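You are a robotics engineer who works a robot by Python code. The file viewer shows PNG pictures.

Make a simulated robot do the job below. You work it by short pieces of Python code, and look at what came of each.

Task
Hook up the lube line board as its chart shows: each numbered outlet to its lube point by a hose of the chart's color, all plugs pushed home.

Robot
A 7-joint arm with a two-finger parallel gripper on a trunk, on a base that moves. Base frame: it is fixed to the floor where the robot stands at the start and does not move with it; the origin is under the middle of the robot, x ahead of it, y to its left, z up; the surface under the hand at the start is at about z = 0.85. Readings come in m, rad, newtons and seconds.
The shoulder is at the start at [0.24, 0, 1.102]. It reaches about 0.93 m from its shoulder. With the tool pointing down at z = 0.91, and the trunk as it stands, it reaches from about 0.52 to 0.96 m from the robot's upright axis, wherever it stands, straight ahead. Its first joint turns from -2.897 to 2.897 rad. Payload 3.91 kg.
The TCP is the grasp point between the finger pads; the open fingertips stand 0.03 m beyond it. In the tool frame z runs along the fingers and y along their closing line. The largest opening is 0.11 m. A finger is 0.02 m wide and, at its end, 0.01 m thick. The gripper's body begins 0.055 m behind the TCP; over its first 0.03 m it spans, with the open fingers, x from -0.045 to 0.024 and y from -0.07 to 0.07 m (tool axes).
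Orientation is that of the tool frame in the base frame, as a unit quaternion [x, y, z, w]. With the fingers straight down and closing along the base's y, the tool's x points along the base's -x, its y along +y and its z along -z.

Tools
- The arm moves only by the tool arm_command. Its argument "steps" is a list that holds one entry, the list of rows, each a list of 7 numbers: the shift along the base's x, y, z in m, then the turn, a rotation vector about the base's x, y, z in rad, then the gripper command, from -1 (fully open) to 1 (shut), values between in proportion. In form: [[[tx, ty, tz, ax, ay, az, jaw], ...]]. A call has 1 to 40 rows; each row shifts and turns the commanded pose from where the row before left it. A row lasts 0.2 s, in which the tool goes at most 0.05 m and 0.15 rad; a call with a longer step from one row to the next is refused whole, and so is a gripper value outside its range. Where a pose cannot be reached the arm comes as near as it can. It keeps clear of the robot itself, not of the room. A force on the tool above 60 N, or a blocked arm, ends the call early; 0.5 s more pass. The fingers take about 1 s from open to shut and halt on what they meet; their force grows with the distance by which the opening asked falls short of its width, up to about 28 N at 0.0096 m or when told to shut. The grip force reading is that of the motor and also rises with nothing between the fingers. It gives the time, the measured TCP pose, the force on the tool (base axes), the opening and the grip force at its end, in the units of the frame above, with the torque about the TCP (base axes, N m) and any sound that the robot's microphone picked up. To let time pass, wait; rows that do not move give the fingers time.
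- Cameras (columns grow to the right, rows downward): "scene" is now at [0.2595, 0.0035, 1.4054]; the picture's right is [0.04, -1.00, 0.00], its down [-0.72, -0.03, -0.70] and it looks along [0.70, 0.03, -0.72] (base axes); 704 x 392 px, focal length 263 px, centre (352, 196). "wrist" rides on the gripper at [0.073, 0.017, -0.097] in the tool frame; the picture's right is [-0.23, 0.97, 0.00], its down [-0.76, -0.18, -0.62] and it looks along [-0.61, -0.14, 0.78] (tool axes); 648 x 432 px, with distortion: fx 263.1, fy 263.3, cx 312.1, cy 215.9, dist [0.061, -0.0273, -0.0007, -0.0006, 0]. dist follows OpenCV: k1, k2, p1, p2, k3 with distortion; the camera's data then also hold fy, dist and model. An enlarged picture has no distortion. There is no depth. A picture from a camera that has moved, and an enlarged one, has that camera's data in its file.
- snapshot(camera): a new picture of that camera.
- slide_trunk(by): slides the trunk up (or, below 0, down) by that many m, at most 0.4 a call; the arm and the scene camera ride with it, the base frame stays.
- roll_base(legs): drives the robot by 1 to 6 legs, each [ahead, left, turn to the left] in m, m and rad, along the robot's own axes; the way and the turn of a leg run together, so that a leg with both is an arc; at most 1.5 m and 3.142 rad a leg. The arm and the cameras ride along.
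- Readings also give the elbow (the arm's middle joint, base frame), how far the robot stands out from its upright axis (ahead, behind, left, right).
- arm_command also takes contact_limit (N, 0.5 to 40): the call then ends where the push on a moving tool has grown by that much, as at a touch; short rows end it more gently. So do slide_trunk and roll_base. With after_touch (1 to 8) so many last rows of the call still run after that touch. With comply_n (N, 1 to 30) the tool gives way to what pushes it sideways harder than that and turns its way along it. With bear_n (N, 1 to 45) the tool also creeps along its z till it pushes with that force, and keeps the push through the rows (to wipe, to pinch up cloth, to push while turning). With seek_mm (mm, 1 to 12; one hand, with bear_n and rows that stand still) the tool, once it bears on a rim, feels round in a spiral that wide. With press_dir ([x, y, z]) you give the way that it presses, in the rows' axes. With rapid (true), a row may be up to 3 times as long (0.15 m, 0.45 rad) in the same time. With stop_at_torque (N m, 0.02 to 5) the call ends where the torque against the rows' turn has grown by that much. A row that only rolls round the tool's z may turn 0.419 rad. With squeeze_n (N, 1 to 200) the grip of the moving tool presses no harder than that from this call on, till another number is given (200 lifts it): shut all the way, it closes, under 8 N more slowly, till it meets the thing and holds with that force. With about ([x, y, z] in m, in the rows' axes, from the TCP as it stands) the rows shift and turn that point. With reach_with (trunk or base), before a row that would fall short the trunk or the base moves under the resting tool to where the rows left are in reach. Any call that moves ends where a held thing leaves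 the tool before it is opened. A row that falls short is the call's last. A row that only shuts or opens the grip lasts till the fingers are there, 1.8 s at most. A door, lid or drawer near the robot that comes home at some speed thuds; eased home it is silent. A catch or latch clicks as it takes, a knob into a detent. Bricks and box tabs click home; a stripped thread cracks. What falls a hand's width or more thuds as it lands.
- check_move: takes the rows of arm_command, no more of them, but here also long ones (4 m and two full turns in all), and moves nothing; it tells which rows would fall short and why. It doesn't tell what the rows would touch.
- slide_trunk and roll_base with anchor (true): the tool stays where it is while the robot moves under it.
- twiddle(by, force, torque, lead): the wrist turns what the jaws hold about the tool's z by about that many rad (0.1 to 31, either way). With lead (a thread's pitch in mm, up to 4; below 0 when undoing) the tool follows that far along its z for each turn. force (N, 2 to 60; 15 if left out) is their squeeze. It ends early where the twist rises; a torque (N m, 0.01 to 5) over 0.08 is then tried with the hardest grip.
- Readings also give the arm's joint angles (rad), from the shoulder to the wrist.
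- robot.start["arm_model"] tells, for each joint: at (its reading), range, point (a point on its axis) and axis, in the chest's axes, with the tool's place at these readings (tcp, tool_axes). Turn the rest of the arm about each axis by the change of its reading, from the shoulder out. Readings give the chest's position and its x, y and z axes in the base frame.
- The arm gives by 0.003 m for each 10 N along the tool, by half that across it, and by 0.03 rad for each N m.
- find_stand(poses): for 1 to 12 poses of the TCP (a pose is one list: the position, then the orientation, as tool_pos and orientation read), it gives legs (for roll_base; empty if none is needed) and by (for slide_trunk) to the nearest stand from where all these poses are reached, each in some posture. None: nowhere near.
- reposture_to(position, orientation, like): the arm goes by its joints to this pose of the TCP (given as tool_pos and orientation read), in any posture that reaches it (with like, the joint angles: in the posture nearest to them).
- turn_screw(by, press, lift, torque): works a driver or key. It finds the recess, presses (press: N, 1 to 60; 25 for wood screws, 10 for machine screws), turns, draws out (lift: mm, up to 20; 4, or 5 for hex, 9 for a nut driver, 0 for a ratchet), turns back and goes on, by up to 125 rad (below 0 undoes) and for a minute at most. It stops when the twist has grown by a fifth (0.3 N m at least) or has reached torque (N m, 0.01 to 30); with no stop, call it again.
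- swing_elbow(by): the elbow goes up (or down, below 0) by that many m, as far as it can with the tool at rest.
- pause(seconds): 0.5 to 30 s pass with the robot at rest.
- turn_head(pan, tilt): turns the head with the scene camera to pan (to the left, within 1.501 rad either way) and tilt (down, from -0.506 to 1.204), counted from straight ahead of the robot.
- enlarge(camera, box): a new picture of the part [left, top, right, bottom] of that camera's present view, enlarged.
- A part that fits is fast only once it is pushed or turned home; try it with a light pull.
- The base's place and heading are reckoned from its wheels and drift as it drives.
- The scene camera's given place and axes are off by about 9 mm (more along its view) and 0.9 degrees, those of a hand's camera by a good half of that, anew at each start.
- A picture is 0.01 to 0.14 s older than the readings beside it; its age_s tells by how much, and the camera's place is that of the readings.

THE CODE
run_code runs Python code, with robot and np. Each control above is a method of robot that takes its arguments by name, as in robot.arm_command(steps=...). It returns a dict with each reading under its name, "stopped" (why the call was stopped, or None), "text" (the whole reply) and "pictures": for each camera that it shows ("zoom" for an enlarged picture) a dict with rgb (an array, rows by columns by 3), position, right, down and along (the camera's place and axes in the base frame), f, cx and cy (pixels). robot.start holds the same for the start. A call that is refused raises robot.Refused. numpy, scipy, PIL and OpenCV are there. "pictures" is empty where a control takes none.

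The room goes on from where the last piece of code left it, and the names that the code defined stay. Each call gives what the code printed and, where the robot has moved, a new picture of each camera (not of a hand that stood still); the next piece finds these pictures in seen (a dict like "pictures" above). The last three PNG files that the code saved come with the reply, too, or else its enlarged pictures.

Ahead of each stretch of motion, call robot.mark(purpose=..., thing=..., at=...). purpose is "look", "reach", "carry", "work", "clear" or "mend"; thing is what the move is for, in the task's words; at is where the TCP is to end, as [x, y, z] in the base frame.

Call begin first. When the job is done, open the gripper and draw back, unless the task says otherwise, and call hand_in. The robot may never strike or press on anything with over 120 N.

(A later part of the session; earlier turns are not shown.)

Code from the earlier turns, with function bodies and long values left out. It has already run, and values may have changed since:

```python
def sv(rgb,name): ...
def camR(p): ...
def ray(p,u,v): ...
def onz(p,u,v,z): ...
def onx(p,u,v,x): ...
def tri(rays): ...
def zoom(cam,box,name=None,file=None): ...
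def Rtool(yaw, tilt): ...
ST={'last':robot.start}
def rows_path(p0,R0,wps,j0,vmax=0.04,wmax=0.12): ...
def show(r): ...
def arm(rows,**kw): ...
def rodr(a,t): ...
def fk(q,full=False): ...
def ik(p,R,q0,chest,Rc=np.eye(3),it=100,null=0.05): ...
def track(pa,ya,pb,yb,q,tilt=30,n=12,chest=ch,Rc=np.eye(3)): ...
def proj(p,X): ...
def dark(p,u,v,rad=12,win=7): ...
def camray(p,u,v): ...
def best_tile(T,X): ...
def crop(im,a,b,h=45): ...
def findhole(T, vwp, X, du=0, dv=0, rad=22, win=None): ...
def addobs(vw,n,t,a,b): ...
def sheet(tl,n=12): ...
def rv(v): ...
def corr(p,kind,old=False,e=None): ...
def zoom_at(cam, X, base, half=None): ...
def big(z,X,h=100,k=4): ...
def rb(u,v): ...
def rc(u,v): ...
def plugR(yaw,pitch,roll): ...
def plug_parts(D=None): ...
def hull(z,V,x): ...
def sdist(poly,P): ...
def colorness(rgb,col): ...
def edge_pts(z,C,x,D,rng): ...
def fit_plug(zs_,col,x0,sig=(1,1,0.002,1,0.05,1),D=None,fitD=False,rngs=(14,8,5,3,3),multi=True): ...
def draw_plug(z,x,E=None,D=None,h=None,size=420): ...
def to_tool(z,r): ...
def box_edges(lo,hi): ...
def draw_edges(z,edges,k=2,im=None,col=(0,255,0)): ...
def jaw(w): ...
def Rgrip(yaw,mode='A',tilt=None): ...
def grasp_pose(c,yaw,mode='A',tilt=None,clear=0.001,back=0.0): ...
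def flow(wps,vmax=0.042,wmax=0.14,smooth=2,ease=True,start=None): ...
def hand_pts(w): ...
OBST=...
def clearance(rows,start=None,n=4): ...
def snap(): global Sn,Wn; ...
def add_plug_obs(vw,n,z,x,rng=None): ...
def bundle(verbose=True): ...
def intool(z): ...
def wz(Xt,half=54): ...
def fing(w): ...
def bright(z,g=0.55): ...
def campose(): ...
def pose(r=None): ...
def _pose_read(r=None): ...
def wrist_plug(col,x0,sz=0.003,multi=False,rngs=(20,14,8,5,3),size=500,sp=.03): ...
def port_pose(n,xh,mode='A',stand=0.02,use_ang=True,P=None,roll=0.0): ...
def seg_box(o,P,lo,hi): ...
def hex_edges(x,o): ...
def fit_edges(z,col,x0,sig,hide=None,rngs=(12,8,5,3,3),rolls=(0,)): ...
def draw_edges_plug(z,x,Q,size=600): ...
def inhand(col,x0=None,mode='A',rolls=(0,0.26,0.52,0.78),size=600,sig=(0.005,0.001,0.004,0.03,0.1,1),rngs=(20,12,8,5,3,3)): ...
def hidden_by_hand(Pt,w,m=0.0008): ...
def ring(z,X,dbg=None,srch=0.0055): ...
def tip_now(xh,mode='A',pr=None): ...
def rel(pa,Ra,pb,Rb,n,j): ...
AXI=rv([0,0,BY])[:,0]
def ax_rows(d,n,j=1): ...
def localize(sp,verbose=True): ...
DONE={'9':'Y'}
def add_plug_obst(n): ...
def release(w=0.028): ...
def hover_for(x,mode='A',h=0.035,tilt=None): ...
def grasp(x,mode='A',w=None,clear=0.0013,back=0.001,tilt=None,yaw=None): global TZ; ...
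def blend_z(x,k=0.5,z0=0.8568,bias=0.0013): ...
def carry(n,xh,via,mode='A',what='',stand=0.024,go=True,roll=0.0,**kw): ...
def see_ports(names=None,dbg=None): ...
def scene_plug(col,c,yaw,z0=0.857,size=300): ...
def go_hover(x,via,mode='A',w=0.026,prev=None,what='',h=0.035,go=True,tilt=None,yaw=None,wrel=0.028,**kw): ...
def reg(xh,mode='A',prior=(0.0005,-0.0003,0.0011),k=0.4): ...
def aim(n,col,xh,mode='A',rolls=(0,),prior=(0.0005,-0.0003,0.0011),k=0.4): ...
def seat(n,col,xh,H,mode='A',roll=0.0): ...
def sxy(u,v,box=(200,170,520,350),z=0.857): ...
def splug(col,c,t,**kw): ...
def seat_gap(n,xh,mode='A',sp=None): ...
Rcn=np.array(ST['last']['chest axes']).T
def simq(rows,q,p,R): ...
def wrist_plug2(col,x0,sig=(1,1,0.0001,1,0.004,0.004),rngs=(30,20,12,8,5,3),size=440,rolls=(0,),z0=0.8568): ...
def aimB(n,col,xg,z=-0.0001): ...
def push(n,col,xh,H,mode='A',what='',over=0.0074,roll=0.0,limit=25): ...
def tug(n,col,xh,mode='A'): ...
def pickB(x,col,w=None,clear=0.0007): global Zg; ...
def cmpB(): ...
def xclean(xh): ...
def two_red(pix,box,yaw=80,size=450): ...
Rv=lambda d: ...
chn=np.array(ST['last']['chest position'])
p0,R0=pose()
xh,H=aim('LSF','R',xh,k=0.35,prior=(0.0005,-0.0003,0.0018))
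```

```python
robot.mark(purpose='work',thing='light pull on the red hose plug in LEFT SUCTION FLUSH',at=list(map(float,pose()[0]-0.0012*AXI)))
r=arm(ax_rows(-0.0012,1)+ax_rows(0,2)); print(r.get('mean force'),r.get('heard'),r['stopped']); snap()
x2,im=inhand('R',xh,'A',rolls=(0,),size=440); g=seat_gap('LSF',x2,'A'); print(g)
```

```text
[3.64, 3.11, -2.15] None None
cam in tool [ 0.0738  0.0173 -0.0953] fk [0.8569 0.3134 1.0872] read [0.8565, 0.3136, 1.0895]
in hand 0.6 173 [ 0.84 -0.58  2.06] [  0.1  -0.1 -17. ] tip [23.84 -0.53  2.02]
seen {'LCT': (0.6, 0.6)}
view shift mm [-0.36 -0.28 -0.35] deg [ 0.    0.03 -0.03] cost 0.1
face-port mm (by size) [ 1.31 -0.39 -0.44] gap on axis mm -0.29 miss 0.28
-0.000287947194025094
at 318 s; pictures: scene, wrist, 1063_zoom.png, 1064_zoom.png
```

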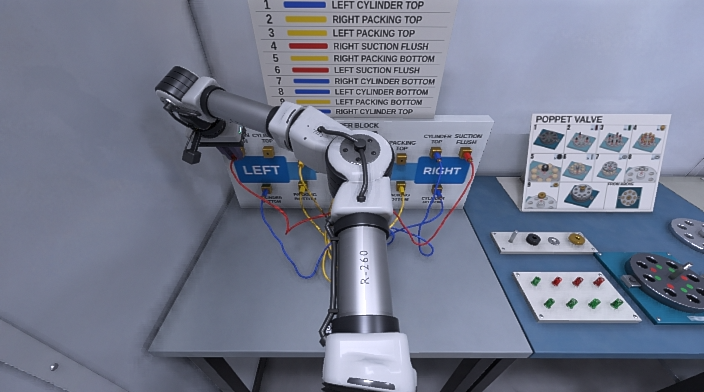

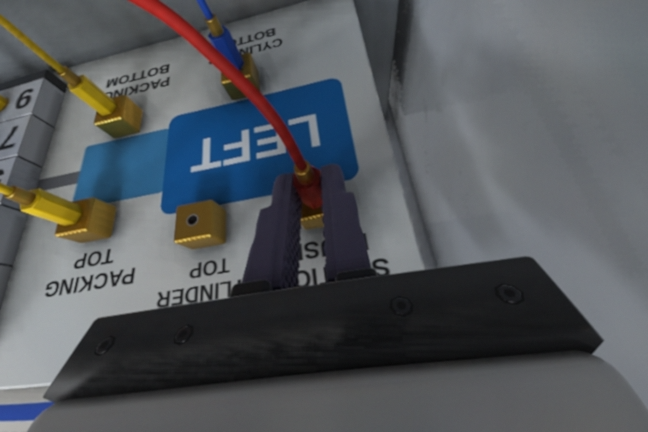

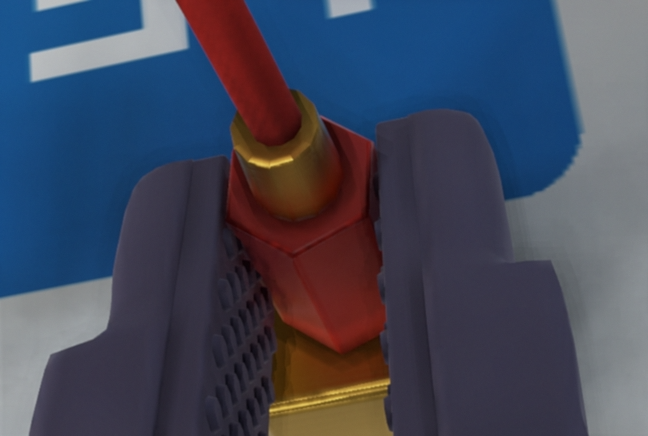

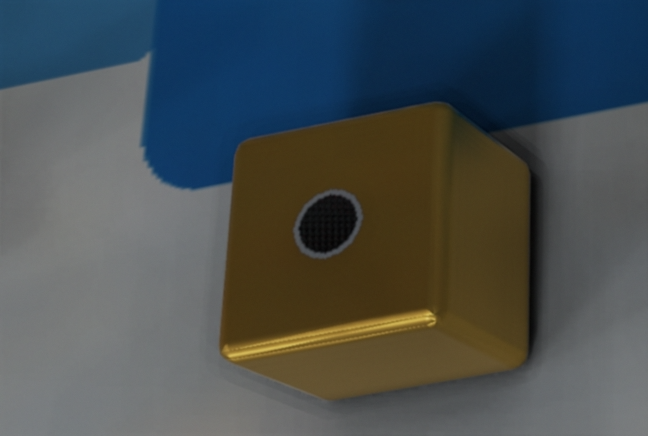

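```python
DONE['LSF']='R'
P=robot.start['pictures']
print(P.keys())
import cv2
a=P['scene']['rgb']; sv(cv2.resize(a,None,fx=2,fy=2,interpolation=cv2.INTER_CUBIC),'st_scene.png')
a=P['wrist']['rgb']; sv(cv2.resize(a,None,fx=2,fy=2,interpolation=cv2.INTER_CUBIC),'st_wrist.png')
print(robot.start['text'][:1500])
print(OBST)
import os; print(os.getcwd(), sorted(os.listdir('.'))[:50], len(os.listdir('.')))
```

```text
dict_keys(['scene', 'wrist'])
time: 0.0
tool_pos: [0.4795, 0.015, 1.2801]
orientation: [-0.001, 1.0, 0.0, -0.001]
contact_force: [-0.1, -0.5, -0.3]
moment: [-0.02, 0.01, 0.01]
width: 0.1099
grip_force: 0.0
joint angles: [1.232, 2.093, -0.661, 1.986, -0.628, 2.011, -1.902]
elbow: [0.3569, -0.2755, 1.3063]
trunk travel left (down, up): [-0.617, 0.066]
robot x, y, heading: [-0.0049, -0.0005, -0.001]
stands out: [0.527, 0.34, 0.34, 0.34]
chest position: [0.1406, -0.001, 1.1023]
chest axes: [[1.0, 0.0, 0.0], [0.0, 1.0, 0.0], [0.0, 0.0, 1.0]]
head pan, tilt: [0.038, 0.799]
{'board': ([0.906, -0.36, 0.85], [0.95, 0.38, 1.16]), 'chart': ([0.91, -0.24, 1.15], [0.95, 0.26, 1.46]), 'block': ([0.8845, -0.056, 0.87], [0.91, 0.073, 1.13]), 'wall': ([-1, 0.41, 0], [2, 1, 2]), 'table': ([0.47, -1, 0.8], [1.2, 0.41, 0.85]), 'fitLSF': (array([0.8843, 0.2992, 1.0513]), array([0.9063, 0.3272, 1.0793])), 'fitLCT': (array([0.8849, 0.2192, 1.0512]), array([0.9069, 0.2472, 1.0792])), 'fitLPT': (array([0.8854, 0.1292, 1.0312]), array([0.9074, 0.1572, 1.0592])), 'fitLCB': (array([0.8847, 0.2491, 0.9254]), array([0.9067, 0.2771, 0.9534])), 'fitLPB': (array([0.8854, 0.1393, 0.9374]), array([0.9074, 0.1673, 0.9654])), 'fitRPT': (array([ 0.8872, -0.1407,  1.0312]), array([ 0.9092, -0.1127,  1.0592])), 'fitRCT': (array([ 0.8878, -0.2307,  1.0511]), array([ 0.9098, -0.2027,  1.0791])), 'fitRSF':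 (array([ 0.8883, -0.3107,  1.0512]), array([ 0.9103, -0.2827,  1.0792])), 'fitRPB': (array([ 0.8872, -0.1506,  0.9372]), array([ 0.9092, -0.1226,  0.9652])), 'fitRCB': (array([ 0.8879, -0.2607,  0.9252]), array([ 0.9099, -0.2327,  0.9532])), 'plug9': (array([0.8395, 0.0226, 0.9026]), array([0.8845, 0.0406, 0.9206])), 'plugLPB': (array([0.8391, 0.1448, 0.9414]), array([0.8841, 0.1628, 0.9594])), 'plug10': (array([ 0.8397, -0.0234,  0.9026]), array([ 0.8847, -0.0054,  0.9206])), 'plugRCB': (array([ 0.8411, -0.2554,  0.9297]), array([ 0.8861, -0.2374,  0.9477])), 'plugRCT': (array([ 0.841 , -0.2254,  1.0557]), array([ 0.886 , -0.2074,  1.0737])), 'plug7': (array([0.8395, 0.0226, 0.9467]), array([0.8845, 0.0406, 0.9647])), 'plugRPB': (array([ 0.8406, -0.1454,  0.9416]), array([ 0.8856, -0.1274,  0.9596])), 'plugLPT': (array([0.8392, 0.1346, 1.0354]), array([0.8842, 0.1526, 1.0534])), 'plug8': (array([ 0.8397, -0.0234,  0.9467]), array([ 0.8847, -0.0054,  0.9647])), 'plug5': (array([0.8395, 0.0226, 0.9907]), array([0.8845, 0.0406, 1.0087])), 'plug3': (array([0.8395, 0.0226, 1.0347]), array([0.8845, 0.0406, 1.0527])), 'plugLCB': (array([0.8385, 0.2549, 0.9293]), array([0.8835, 0.2729, 0.9473])), 'plugRSF': (array([ 0.8414, -0.3053,  1.0558]), array([ 0.8864, -0.2873,  1.0738])), 'plug6': (array([ 0.8397, -0.0234,  0.9907]), array([ 0.8847, -0.0054,  1.0087])), 'plug4': (array([ 0.8397, -0.0234,  1.0347]), array([ 0.8847, -0.0054,  1.0527]))}
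/workdir/runs/start0 ['.link', '.mark', '.new', '.shown', 'a.png', 'b.png', 'c.png', 'now.json', 'pics', 'printed.txt', 's0.png', 'st_scene.png', 'st_wrist.png', 'w0.png'] 14
at 318 s; pictures: st_scene.png, st_wrist.png
```

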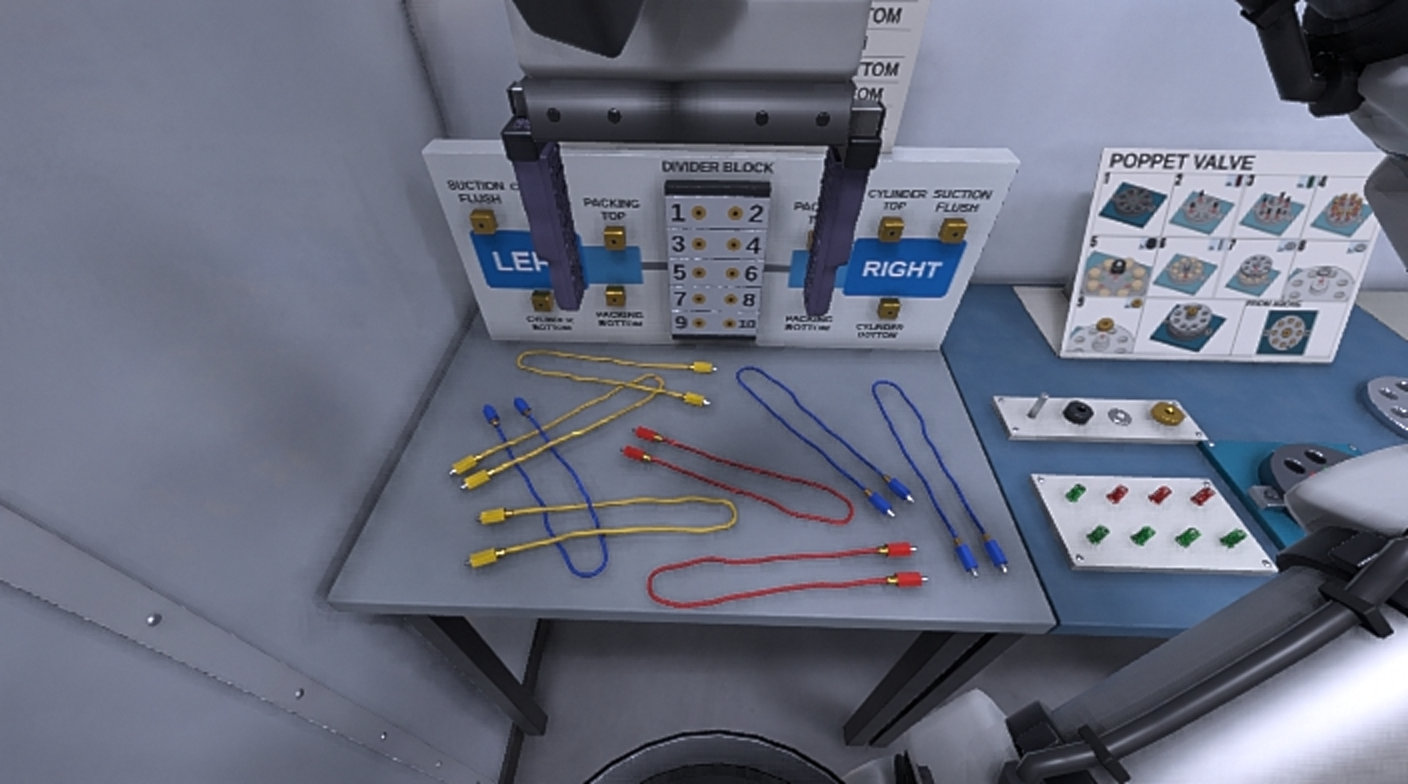

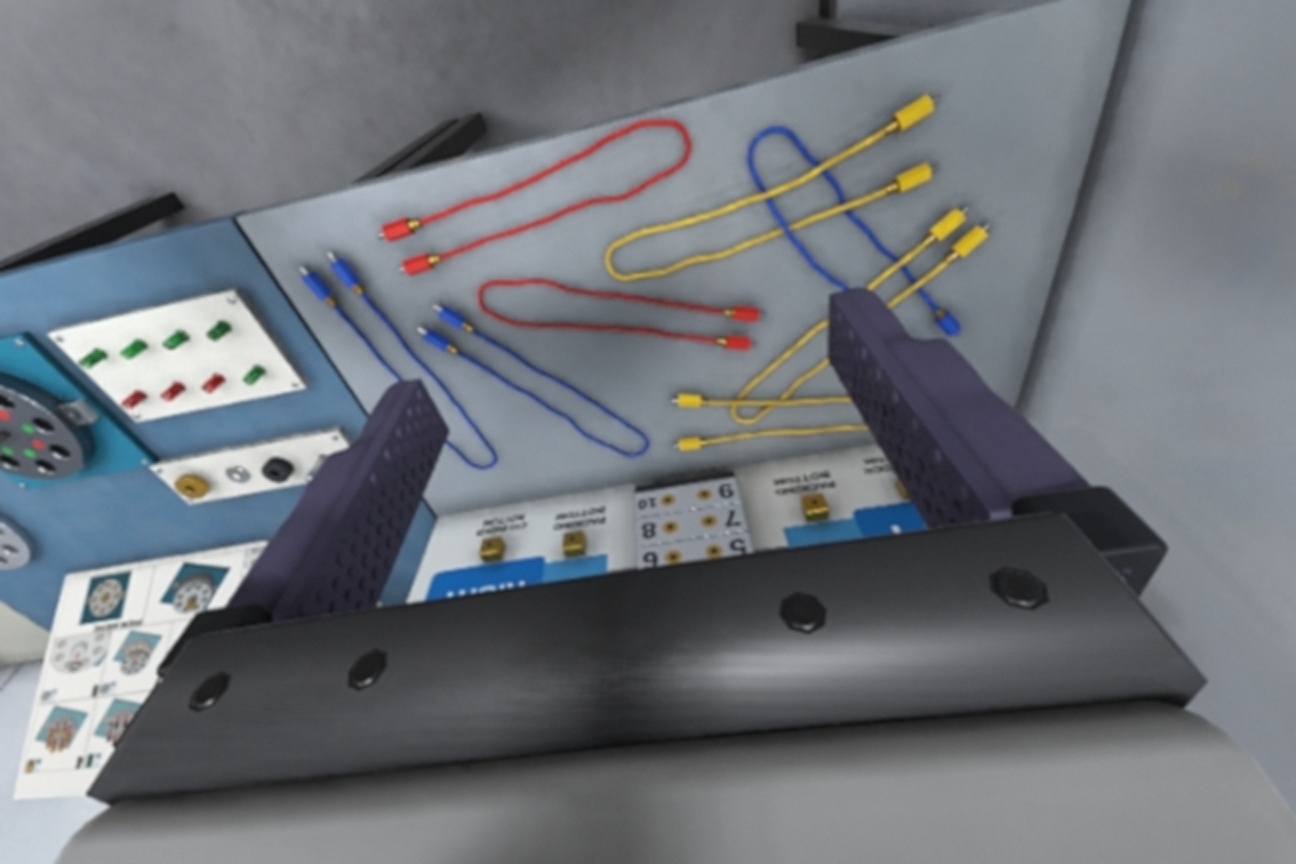

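```python
fs=sorted(os.listdir('pics'))
import json
last=None;views=[]
for f in sorted([f for f in fs if f.endswith('_scene.json')],key=lambda s:int(s.split('_')[0])):
    d=json.load(open('pics/'+f))
    al=np.array(d.get('along',[0,0,0]));ps=np.array(d.get('position',[0,0,0]))
    if last is None or np.linalg.norm(al-last)>0.03:
        print(f,ps,np.degrees([np.arctan2(al[1],al[0]),-np.arcsin(al[2])]).round(1));views.append(f.replace('.json','.png'))
    last=al
from PIL import Image
ims=[np.array(Image.open('pics/'+v).convert('RGB')) for v in views]
print(len(ims))
sv(sheet(ims[:6],2),'a.png')
if len(ims)>6: sv(sheet(ims[6:12],2),'b.png')
```

```text
000_scene.json [0.2595 0.0035 1.4054] [ 2.2 45.8]
059_scene.json [0.2707 0.0029 1.4288] [ 1.7 31.4]
114_scene.json [ 0.1823 -0.1027  1.4386] [-83.2  25.9]
120_scene.json [0.1823 0.1026 1.4387] [83.2 25.9]
123_scene.json [ 0.2458 -0.0637  1.4237] [-40.   34.3]
138_scene.json [ 0.0004 -0.254   1.4237] [-115.4   34.3]
143_scene.json [-0.0552 -0.1976  1.4387] [-161.4   25.8]
146_scene.json [ 0.1205 -0.2141  1.4091] [-32.5  43. ]
150_scene.json [ 0.067  -0.2571  1.4158] [-75.3  39. ]
155_scene.json [0.2656 0.0045 1.4159] [ 1.1 38.9]
10
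at 318 s; pictures: a.png, b.png
```

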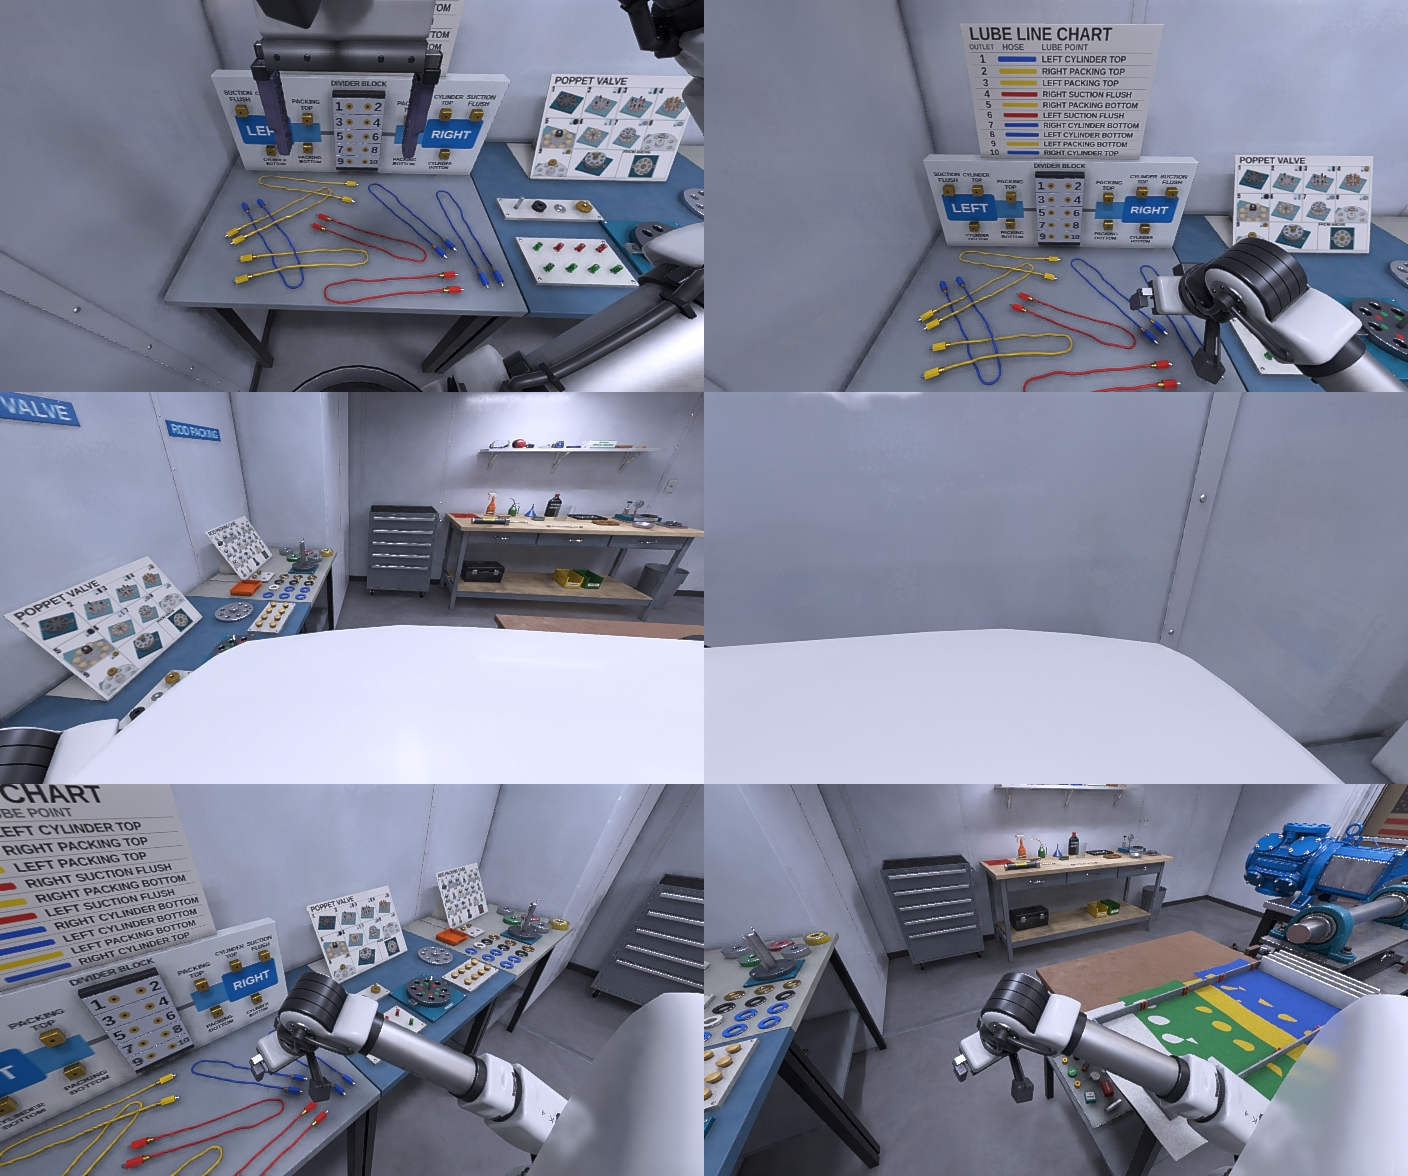

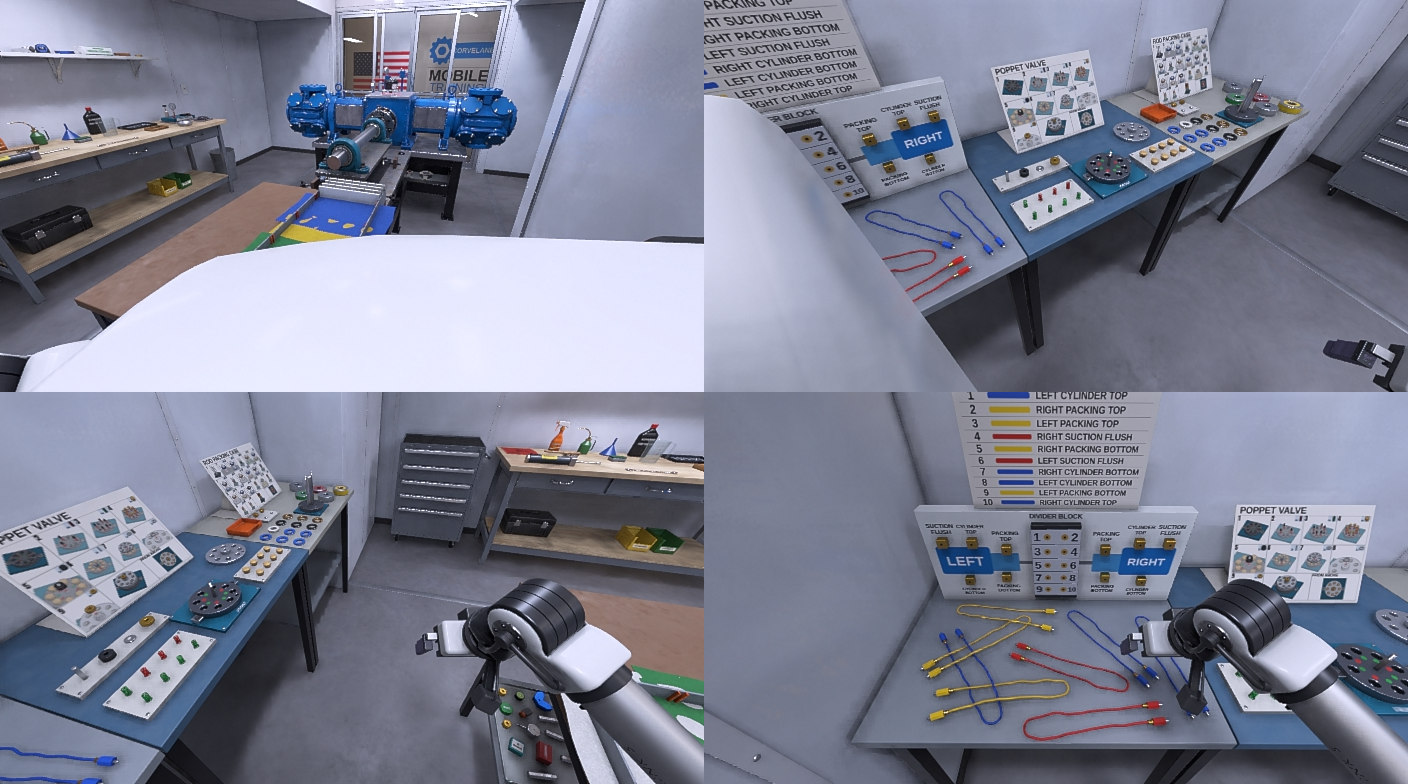

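```python
p0,R0=pose(); q0=np.array(ST['last']['joint angles']); print(p0,q0)
print([ (j['range']) for j in robot.start['arm_model']['joints']] if 'joints' in robot.start['arm_model'] else robot.start['arm_model'])
print(chn, ST['last']['chest position'], ST['last'].get('trunk travel left (down, up)'))
Rc_t=np.array([[-0.23,0.97,0],[-0.76,-0.18,-0.62],[-0.61,-0.14,0.78]]).T; c_t=np.array([0.074,0.017,-0.097])
def projw(P,p,R):
    X=(np.atleast_2d(P)-(p+R@c_t))@(R@Rc_t); return np.c_[312+263*X[:,0]/X[:,2],216+263*X[:,1]/X[:,2],X[:,2]]
strip=np.array([[xx,yy,0.85] for yy in (-0.45,-0.2,0.1,0.4) for xx in (0.95,1.13)])
for yaw,tilt,roll in [(-180,35,25),(-180,30,20),(-150,30,25),(-135,25,25)]:
    R=rv([np.radians(roll),0,0])@rv([0,-np.radians(tilt),0])@Rtool(np.radians(yaw),0)
    p=np.array([0.99,-0.33,1.29])
    print(yaw,tilt,roll,'cam',(p+R@c_t).round(3),'z',R[:,2].round(2)); print(projw(strip,p,R)[:,:2].round(0).tolist())
```

```text
[0.8563 0.3141 1.0885] [ 0.14   1.878 -1.538  1.271 -1.759  1.478 -1.988]
{'at': [1.23255, 2.09248, -0.66113, 1.98584, -0.62884, 2.00992, -1.90241], 'range': [[-2.86234, 2.86234], [-1.15192, 2.16421], [-2.56563, 2.56563], [0.03491, 2.56563], [-2.86234, 2.86234], [-2.00713, 2.00713], [-3.00197, 3.00197]], 'point': [[0.1, 0.0, 0.1], [0.1, 0.0, 0.0], [0.1311, -0.0883, 0.0538], [0.2194, -0.2741, 0.2036], [0.269, -0.1938, 0.2784], [0.3411, 0.0157, 0.3825], [0.3411, 0.0157, 0.3125]], 'axis': [[0.0, 0.0, -1.0], [-0.9433, -0.3319, 0.0], [0.2878, -0.8178, 0.4984], [-0.8461, 0.0267, 0.5323], [0.2945, 0.8558, 0.4253], [-0.9456, 0.3255, -0.0001], [0.0001, 0.0001, -1.0]], 'slides': [False, False, False, False, False, False, False], 'tcp': [0.3411, 0.0157, 0.1775], 'tool_axes': [[-1.0, -0.0002, -0.0001], [-0.0002, 1.0, 0.0001], [0.0001, 0.0001, -1.0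]]}
[0.1407 0.0032 1.1055] [0.141, 0.0026, 1.103] [-0.62, 0.063]
-180 35 25 cam [ 0.995 -0.397  1.393] z [ 0.57  0.35 -0.74]
[[521.0, 192.0], [504.0, 80.0], [374.0, 213.0], [359.0, 129.0], [271.0, 228.0], [258.0, 164.0], [206.0, 238.0], [195.0, 185.0]]
-180 30 20 cam [ 1.006 -0.387  1.398] z [ 0.5   0.3  -0.81]
[[488.0, 177.0], [477.0, 69.0], [353.0, 198.0], [337.0, 114.0], [248.0, 214.0], [232.0, 148.0], [178.0, 225.0], [163.0, 170.0]]
-150 30 25 cam [ 1.004 -0.361  1.408] z [ 0.5   0.37 -0.78]
[[424.0, 240.0], [453.0, 150.0], [308.0, 206.0], [329.0, 125.0], [197.0, 175.0], [211.0, 102.0], [109.0, 150.0], [119.0, 83.0]]
-135 25 25 cam [ 1.007 -0.342  1.411] z [ 0.42  0.38 -0.82]
[[386.0, 243.0], [432.0, 166.0], [284.0, 186.0], [324.0, 110.0], [172.0, 123.0], [205.0, 47.0], [70.0, 66.0], [97.0, -9.0]]
at 318 s; pictures: none, as the robot has not moved
```

```python
OBST['back']=([1.13,-2,0],[2,1,3]); OBST['pchart']=([0.90,-0.92,0.85],[1.1,-0.47,1.18])
def Rl(yaw,tilt,roll): return rv([np.radians(roll),0,0])@rv([0,-np.radians(tilt),0])@Rtool(np.radians(yaw),0)
def linkclear(rows,q,p,R):
    out,*_=simq(rows,q,p,R);best={}
    for i,o in enumerate(out):
        pp,RR,pts,axs=fk(o[:7],True);P=pts@Rcn.T+chn
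        X=np.vstack([np.linspace(P[a],P[b],8) for a,b in [(2,3),(3,4),(4,5),(5,6)]])
        for k in ['chart','board','wall','back','pchart']:
            lo,hi=OBST[k];d=np.linalg.norm(np.clip(np.maximum(np.array(lo)-X,X-np.array(hi)),0,None),axis=1).min()
            if k not in best or d<best[k][0]: best[k]=(round(float(d),3),i)
    return best,out
p0,R0=pose(); q0=np.array(ST['last']['joint angles'])
jo=jaw(0.028); jw=jaw(0.06)
LP=np.array([0.985,-0.345,1.28]); LR=Rl(-150,32,20)
wps=[(p0-0.06*R0[:,2],R0,jo),(np.array([0.74,0.20,1.21]),Rl(-25,25,0),jo),(np.array([0.70,-0.08,1.25]),Rl(-85,25,5),jw),(np.array([0.80,-0.33,1.28]),Rl(-140,30,15),jw),(LP,LR,jw,0.8)]
j_=ST['jaw'];ST['jaw']=jo;rows=flow(wps);ST['jaw']=j_
print(len(rows),clearance(rows[3:],(p0+np.sum(np.array(rows)[:3,:3],0),R0),n=6))
b,out=linkclear(rows,q0,p0,R0);print(b);print(out[::4].round(2));print(out[-1].round(2))
print(robot.check_move(steps=[rows])['text'])
print('cam',LP+LR@c_t, projw(strip,LP,LR)[:,:2].round(0).tolist())
```

```text
29 [('chart', (0.0533, 22)), ('wall', (0.0753, 0)), ('board', (0.0873, 0)), ('fitLSF', (0.0941, 0)), ('fitLCT', (0.0956, 0)), ('back', (0.1034, 25))]
{'chart': (0.137, 28), 'board': (0.134, 0), 'wall': (0.097, 0), 'back': (0.314, 28), 'pchart': (0.236, 28)}
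[[ 0.15  1.89 -1.52  1.29 -1.75  1.49 -1.98  0.    0.    0.58 -0.    1.22]
 [ 0.39  1.99 -1.29  1.55 -1.59  1.69 -1.66  0.    0.    0.56 -0.08  1.26]
 [ 0.76  1.96 -1.06  1.76 -1.45  1.76 -1.25  0.    0.    0.5  -0.19  1.26]
 [ 1.1   1.89 -0.92  1.8  -1.37  1.76 -0.97  0.    0.    0.42 -0.28  1.24]
 [ 1.25  1.85 -0.92  1.56 -1.34  1.73 -0.82  0.    0.    0.38 -0.31  1.22]
 [ 1.19  1.88 -0.99  1.06 -1.34  1.7  -0.72  0.    0.    0.4  -0.29  1.23]
 [ 0.83  1.98 -1.11  0.33 -1.37  1.69 -0.82  0.03  0.02  0.49 -0.21  1.26]
 [ 0.79  1.94 -1.12  0.33 -1.29  1.64 -0.69  0.11  0.08  0.5  -0.2   1.25]]
[ 0.79  1.94 -1.12  0.33 -1.29  1.64 -0.69  0.11  0.08  0.5  -0.2   1.25]
would fall short: row 24, 25, 26, 27, 28, 29 (row 24: the arm is stretched; short by 0.009 m and 0.017 rad; no clear posture reaches the last pose from here; it does with the base 0.141 m ahead and -0.141 to the left; with reach_with the robot looks for a place from which the rows are in reach)
cam [ 0.9952 -0.3654  1.4011] [[397.0, 236.0], [422.0, 148.0], [282.0, 205.0], [301.0, 123.0], [163.0, 174.0], [178.0, 97.0], [62.0, 147.0], [73.0, 75.0]]
at 318 s; pictures: scene, wrist
```

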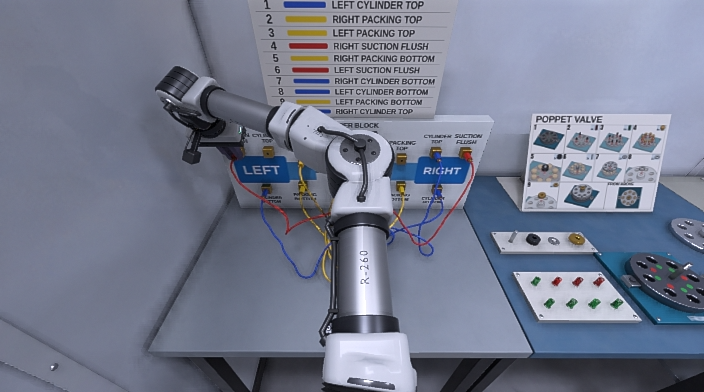

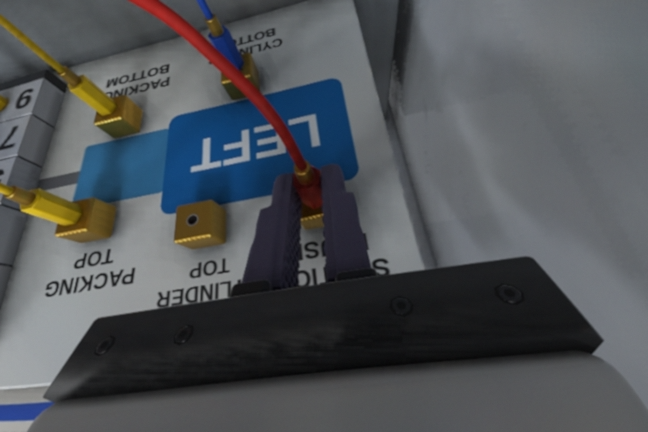

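```python
rng=np.random.default_rng(0)
SP=np.array([[xx,yy,0.855] for yy in np.linspace(-0.36,0.39,8) for xx in (0.97,1.04,1.11)])
HP=hand_pts(0.06)
def vis(p,R):
    c=p+R@c_t;uv=projw(SP,p,R)
    ok=(uv[:,2]>0)&(uv[:,0]>10)&(uv[:,0]<638)&(uv[:,1]>8)&(uv[:,1]<312-(uv[:,0]-90)*0.135)
    t=np.linspace(0,1,40)[:,None,None];X=c+t*(SP-c)
    for lo,hi in [([0.906,-0.36,0.85],[0.945,0.38,1.16]),([0.91,-0.24,1.15],[0.945,0.26,1.46])]:
        ok&=~(((X>lo)&(X<hi)).all(2).any(0))
    return ok.mean()
def hcl(p,R):
    X=HP@R.T+p;return min(np.linalg.norm(np.clip(np.maximum(np.array(OBST[k][0])-X,X-np.array(OBST[k][1])),0,None),axis=1).min() for k in ['chart','board','back','pchart','plugRSF'])
S=np.array([0.241,0.003,1.103]);res=[]
for i in range(60000):
    p=rng.uniform([0.88,-0.42,1.15],[1.03,-0.28,1.35]);hd=rng.uniform(-40,15);ti=rng.uniform(25,75);sp_=rng.uniform(-200,-110)
    R=rv([0,0,np.radians(hd)])@rv([0,-np.radians(ti),0])@Rtool(np.radians(sp_),0)
    d=np.linalg.norm(p-0.205*R[:,2]-S)
    if d>0.712 or (p+R@c_t)[0]<0.94: continue
    v=vis(p,R)
    if v<0.6: continue
    c=hcl(p,R)
    if c>0.03: res.append((v,c,d,*p,hd,ti,sp_,*(p+R@c_t)))
res.sort(key=lambda a:-(a[0]+a[1]*3));print(len(res));print(np.array(res[:12]).round(3))
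```

```text
2
[[   0.625    0.035    0.711    0.982   -0.364    1.221  -10.94    53.705 -158.294    0.951   -0.346    1.339]
 [   0.625    0.033    0.712    0.988   -0.362    1.208    2.185   59.604 -167.004    0.943   -0.363    1.323]]
at 318 s; pictures: none, as the robot has not moved
```

```python
qq=out[-1][:7];pp,RR,pts,axs=fk(qq,True);print('stretch',np.linalg.norm(pts[5]-pts[1]),np.linalg.norm(pp-pts[5]),pts[1]+chn)
def search(S,dmax,N=60000):
    res=[]
    for i in range(N):
        p=rng.uniform([0.9,-0.42,1.17],[1.05,-0.28,1.38]);hd=rng.uniform(-35,15);ti=rng.uniform(25,70);sp_=rng.uniform(-195,-115)
        R=rv([0,0,np.radians(hd)])@rv([0,-np.radians(ti),0])@Rtool(np.radians(sp_),0)
        d=np.linalg.norm(p-0.205*R[:,2]-S)
        if d>dmax or (p+R@c_t)[0]<0.945: continue
        v=vis(p,R)
        if v<0.7: continue
        c=hcl(p,R)
        if c>0.03: res.append((v,c,d,*p,hd,ti,sp_,*(p+R@c_t)))
    res.sort(key=lambda a:-(a[0]+a[1]*3));print(S,len(res));print(np.array(res[:6]).round(3));return res
np.set_printoptions(linewidth=200)
r1=search(np.array([0.241,0.003,1.16]),0.72); r2=search(np.array([0.32,0.003,1.103]),0.715,30000)
```

```text
stretch 0.7216305230008069 0.20499999939754568 [0.2407 0.0032 1.1055]
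[0.241 0.003 1.16 ] 36
[[   1.       0.046    0.719    0.96    -0.345    1.229    5.347   42.452 -185.81     0.95    -0.371    1.349]
 [   1.       0.045    0.717    0.963   -0.342    1.266    1.244   45.777 -183.364    0.945   -0.364    1.386]
 [   0.958    0.058    0.716    0.979   -0.362    1.229    6.886   54.053 -177.236    0.946   -0.379    1.347]
 [   1.       0.037    0.714    0.961   -0.344    1.221    2.588   41.853 -189.546    0.95    -0.373    1.34 ]
 [   1.       0.036    0.718    0.952   -0.329    1.228   10.269   39.957 -183.199    0.95    -0.35     1.349]
 [   1.       0.036    0.716    0.964   -0.332    1.218   12.678   45.185 -180.823    0.952   -0.353    1.339]]
[0.32  0.003 1.103] 228
[[   1.       0.077    0.705    0.983   -0.378    1.264    5.229   50.511 -185.155    0.956   -0.404    1.381]
 [   1.       0.076    0.714    0.982   -0.366    1.281   10.646   50.576 -189.053    0.958   -0.399    1.397]
 [   1.       0.07     0.7      0.973   -0.378    1.256   -4.496   43.571 -180.255    0.959   -0.394    1.377]
 [   1.       0.069    0.697    0.966   -0.377    1.253    1.406   44.707 -182.306    0.95    -0.397    1.373]
 [   1.       0.066    0.694    0.98    -0.354    1.255   11.965   52.046 -184.588    0.953   -0.383    1.371]
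 [   1.       0.065    0.701    0.99    -0.374    1.237    5.945   49.649 -181.985    0.966   -0.397    1.356]]
at 318 s; pictures: none, as the robot has not moved
```

```python
def Rh(hd,ti,sp_): return rv([0,0,np.radians(hd)])@rv([0,-np.radians(ti),0])@Rtool(np.radians(sp_),0)
p0,R0=pose(); q0=np.array(ST['last']['joint angles'])
PRE=np.array([0.80,-0.355,1.19]); LR=Rh(3,47,-183)
wps=[(p0-0.06*R0[:,2],R0,jo),(np.array([0.74,0.20,1.19]),Rh(0,30,-30),jo),(np.array([0.69,-0.10,1.21]),Rh(0,35,-100),jw),(np.array([0.73,-0.30,1.20]),Rh(0,42,-160),jw),(PRE,LR,jw)]
j_=ST['jaw'];ST['jaw']=jo;rows=flow(wps);ST['jaw']=j_
print(len(rows),clearance(rows[3:],(p0+np.sum(np.array(rows)[:3,:3],0),R0),n=6))
b,out=linkclear(rows,q0,p0,R0);print(b);print(out[::4].round(2));print(out[-1].round(2))
t=robot.check_move(steps=[rows])['text'];print(t)
if t.startswith('every row'):
    robot.mark(purpose='clear',thing='red hose plug in LEFT SUCTION FLUSH',at=list(map(float,PRE)))
    release(); rows=flow(wps); r=arm(rows); show(r); snap()
    sv(zoom('scene',[200,100,520,280])['rgb'],'a.png')
```

```text
27 [('wall', (0.0749, 0)), ('board', (0.0786, 23)), ('fitLSF', (0.0889, 0)), ('fitLCT', (0.0907, 0)), ('plugRSF', (0.0928, 23)), ('chart', (0.0942, 0))]
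{'chart': (0.137, 0), 'board': (0.134, 0), 'wall': (0.097, 0), 'back': (0.346, 0), 'pchart': (0.249, 26)}
[[ 0.15  1.89 -1.52  1.29 -1.75  1.49 -1.98  0.    0.    0.58 -0.    1.22]
 [ 0.41  1.98 -1.31  1.62 -1.65  1.64 -1.56  0.    0.    0.56 -0.09  1.26]
 [ 0.79  1.92 -1.08  1.91 -1.58  1.69 -1.09  0.    0.    0.5  -0.21  1.24]
 [ 1.14  1.81 -0.94  2.02 -1.55  1.68 -0.77  0.    0.    0.42 -0.29  1.21]
 [ 1.37  1.7  -0.89  1.98 -1.56  1.63 -0.53  0.    0.    0.34 -0.33  1.17]
 [ 1.46  1.62 -0.92  1.82 -1.61  1.54 -0.27  0.    0.    0.31 -0.35  1.15]
 [ 1.4   1.57 -0.94  1.52 -1.67  1.41 -0.01  0.    0.    0.34 -0.34  1.13]]
[ 1.35  1.57 -0.95  1.41 -1.68  1.37  0.04  0.    0.    0.35 -0.34  1.13]
every row is in reach
{'stopped': None, 'time': 325.7, 'tool_pos': [0.7982, -0.3557, 1.1899], 'orientation': [0.917, -0.002, 0.398, -0.025], 'contact_force': [0.1, -0.2, -0.3], 'moment': [0.01, -0.01, 0.03], 'width': 0.0597, 'grip_force': 0.0, 'joint angles': [1.319, 1.534, -0.88, 1.401, -1.726, 1.419, 0.033], 'elbow': [0.3622, -0.3379, 1.1115]}
{"joints allow a turn about the tool's z of": [2.967, -2.967]}
cam in tool [ 0.0726  0.0174 -0.097 ] fk [ 0.7988 -0.3545  1.1894] read [0.7982, -0.3557, 1.1899]
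at 326 s; pictures: scene, wrist, a.png
```

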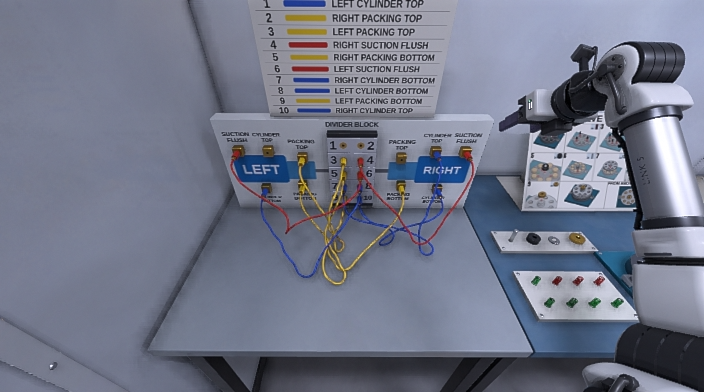

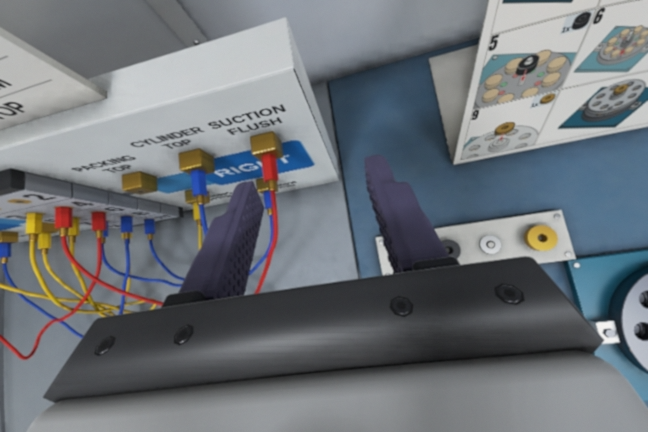

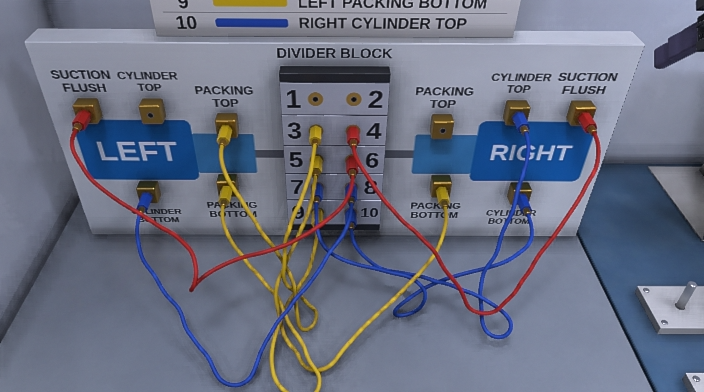

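```python
W=robot.snapshot(camera='wrist')['pictures']['wrist']
print({k:v for k,v in W.items() if k!='rgb'})
def wray(W,u,v):
    K=np.array([[263.1,0,312.1],[0,263.3,215.9],[0,0,1]]);n=cv2.undistortPoints(np.array([[[u,v]]],float),K,np.array([0.061,-0.0273,-0.0007,-0.0006,0]))[0,0]
    return np.array(W['along'])+n[0]*np.array(W['right'])+n[1]*np.array(W['down'])
def whit(W,u,v,z):
    d=wray(W,u,v);o=np.array(W['position']);return o+d*(z-o[2])/d[2]
for nm,u,v,z in [('table back corner',330,83,0.85),('blue back',428,57,0.85),('board bottom right',338,181,0.85),('board top front right',293,68,1.16),('board top back right',285,17,1.16),('chart front right',105,97,1.16),('pchart bottom left',454,163,0.85)]:
    print(nm,whit(W,u,v,z).round(3))
sv(zoom('wrist',[0,0,420,280])['rgb'],'a.png')
```

```text
{'position': array([ 0.7772, -0.3791,  1.3082]), 'right': array([-0.1373, -0.9674, -0.213 ]), 'down': array([-0.978 ,  0.1665, -0.1257]), 'along': array([ 0.157 ,  0.1911, -0.969 ]), 'f': 263.1, 'cx': 312.1, 'cy': 215.9, 'fy': 263.3, 'dist': array([ 0.061 , -0.0273, -0.0007, -0.0006,  0.    ]), 'model': 'radial', 'age_s': 0.024}
table back corner [ 1.093 -0.358  0.85 ]
blue back [ 1.09  -0.529  0.85 ]
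board bottom right [ 0.906 -0.344  0.85 ]
board top front right [ 0.896 -0.351  1.16 ]
board top back right [ 0.931 -0.35   1.16 ]
chart front right [ 0.913 -0.21   1.16 ]
pchart bottom left [ 0.897 -0.533  0.85 ]
at 326 s; pictures: a.png
```

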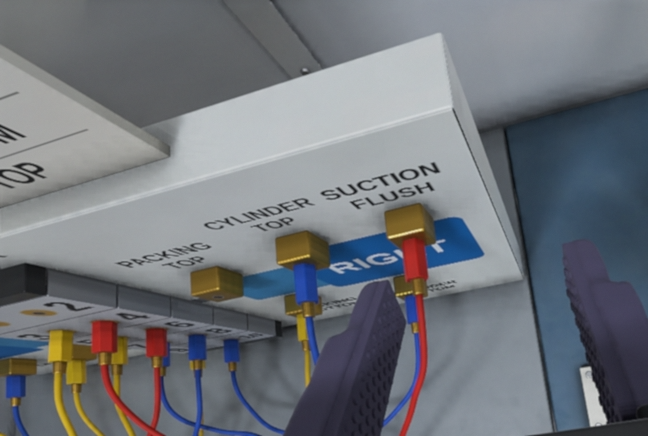

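```python
OBST['back']=([1.09,-2,0],[2,1,3])
LP=np.array([0.975,-0.345,1.232])
robot.mark(purpose='look',thing='missing blue and yellow hoses, behind the lube line board',at=list(map(float,LP)))
r=robot.slide_trunk(by=0.055); ST['last']=r; show(r); print(r['chest position'])
p0,R0=pose()
for dx in (0,0.005,0.01,0.015,0.02):
    rows=flow([(LP-[dx,0,0],LR,jw)],vmax=0.03)
    t=robot.check_move(steps=[rows])['text'];print(dx,t,clearance(rows),vis(LP-[dx,0,0],LR),LP-[dx,0,0]+LR@c_t)
    if t.startswith('every row'): break
if t.startswith('every row'):
    r=arm(rows); show(r)
    W=robot.snapshot(camera='wrist')['pictures']['wrist']
    sv(zoom('wrist',[60,60,420,300])['rgb'],'a.png')
```

```text
{'stopped': None, 'time': 326.9, 'tool_pos': [0.7986, -0.3558, 1.2443], 'orientation': [0.916, 0.0, 0.4, -0.026], 'contact_force': [1.0, -0.6, -0.4], 'moment': [0.01, 0.01, 0.02], 'width': 0.0597, 'grip_force': 0.0, 'joint angles': [1.316, 1.522, -0.869, 1.408, -1.742, 1.426, 0.031], 'elbow': [0.3624, -0.3377, 1.1632]}
[0.141, 0.0017, 1.1588]
0 every row is in reach [('board', (0.0473, 5)), ('chart', (0.0498, 7)), ('back', (0.0856, 7)), ('pchart', (0.086, 3))] 1.0 [ 0.955  -0.3669  1.3515]
{'stopped': None, 'time': 328.9, 'tool_pos': [0.9739, -0.345, 1.2332], 'orientation': [0.917, -0.002, 0.399, -0.02], 'contact_force': [-0.5, -0.4, 0.3], 'moment': [0.0, 0.03, 0.0], 'width': 0.0597, 'grip_force': 0.0, 'joint angles': [0.761, 1.745, -0.953, 0.457, -1.77, 1.222, -0.323], 'elbow': [0.517, -0.2127, 1.241]}
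{"joints allow a turn about the tool's z of": [3.316, -2.618]}
at 329 s; pictures: scene, wrist, a.png
```

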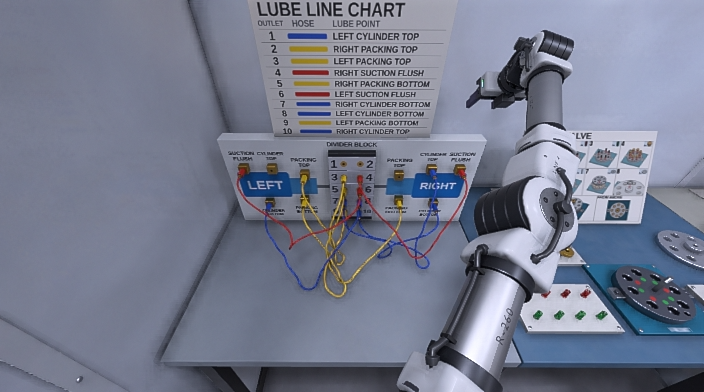

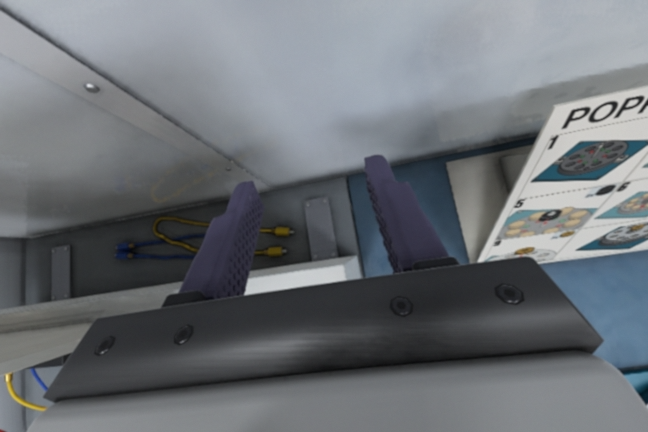

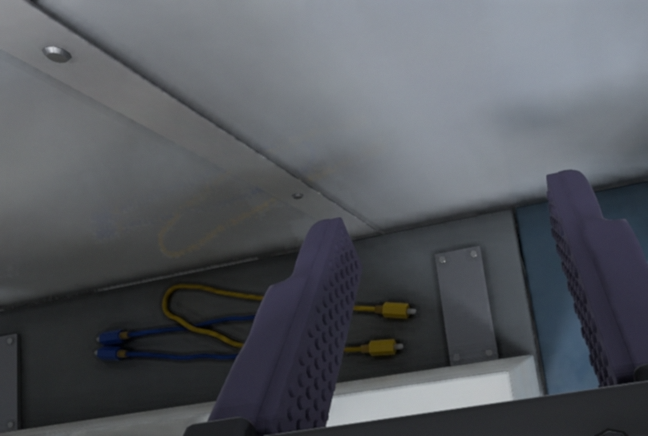

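```python
W0=robot.snapshot(camera='wrist')['pictures']['wrist']
Z1=zoom('wrist',[200,170,362,278]); Z2=zoom('wrist',[90,190,252,298]); Z3=zoom('wrist',[0,200,180,320])
def br(a,g=2.2): return np.clip(255*(a/255.)**(1/g*1.2),0,255).astype(np.uint8)
sv(cv2.resize(br(Z1['rgb']),None,fx=2,fy=2,interpolation=cv2.INTER_CUBIC),'a.png');sv(cv2.resize(br(Z2['rgb']),None,fx=2,fy=2,interpolation=cv2.INTER_CUBIC),'b.png');sv(cv2.resize(br(Z3['rgb']),None,fx=2,fy=2,interpolation=cv2.INTER_CUBIC),'c.png')
for Z in (Z1,Z2,Z3): print({k:v for k,v in Z.items() if k!='rgb'},Z['rgb'].shape)
```

```text
{'position': array([ 0.9532, -0.3684,  1.3506]), 'right': array([-0.1424, -0.9691, -0.2017]), 'down': array([-0.9775,  0.1698, -0.1253]), 'along': array([ 0.1556,  0.1793, -0.9714]), 'f': 1060.9, 'cx': 447.1, 'cy': 185.7, 'age_s': 0.045} (436, 648, 3)
{'position': array([ 0.9532, -0.3684,  1.3506]), 'right': array([-0.1424, -0.9691, -0.2017]), 'down': array([-0.9775,  0.1698, -0.1253]), 'along': array([ 0.1556,  0.1793, -0.9714]), 'f': 1071.7, 'cx': 884.3, 'cy': 104.7, 'age_s': 0.045} (436, 648, 3)
{'position': array([ 0.9532, -0.3684,  1.3506]), 'right': array([-0.1424, -0.9691, -0.2017]), 'down': array([-0.9775,  0.1698, -0.1253]), 'along': array([ 0.1556,  0.1793, -0.9714]), 'f': 975.6, 'cx': 1124.4, 'cy': 57.8, 'age_s': 0.045} (436, 648, 3)
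at 329 s; pictures: a.png, b.png, c.png
```

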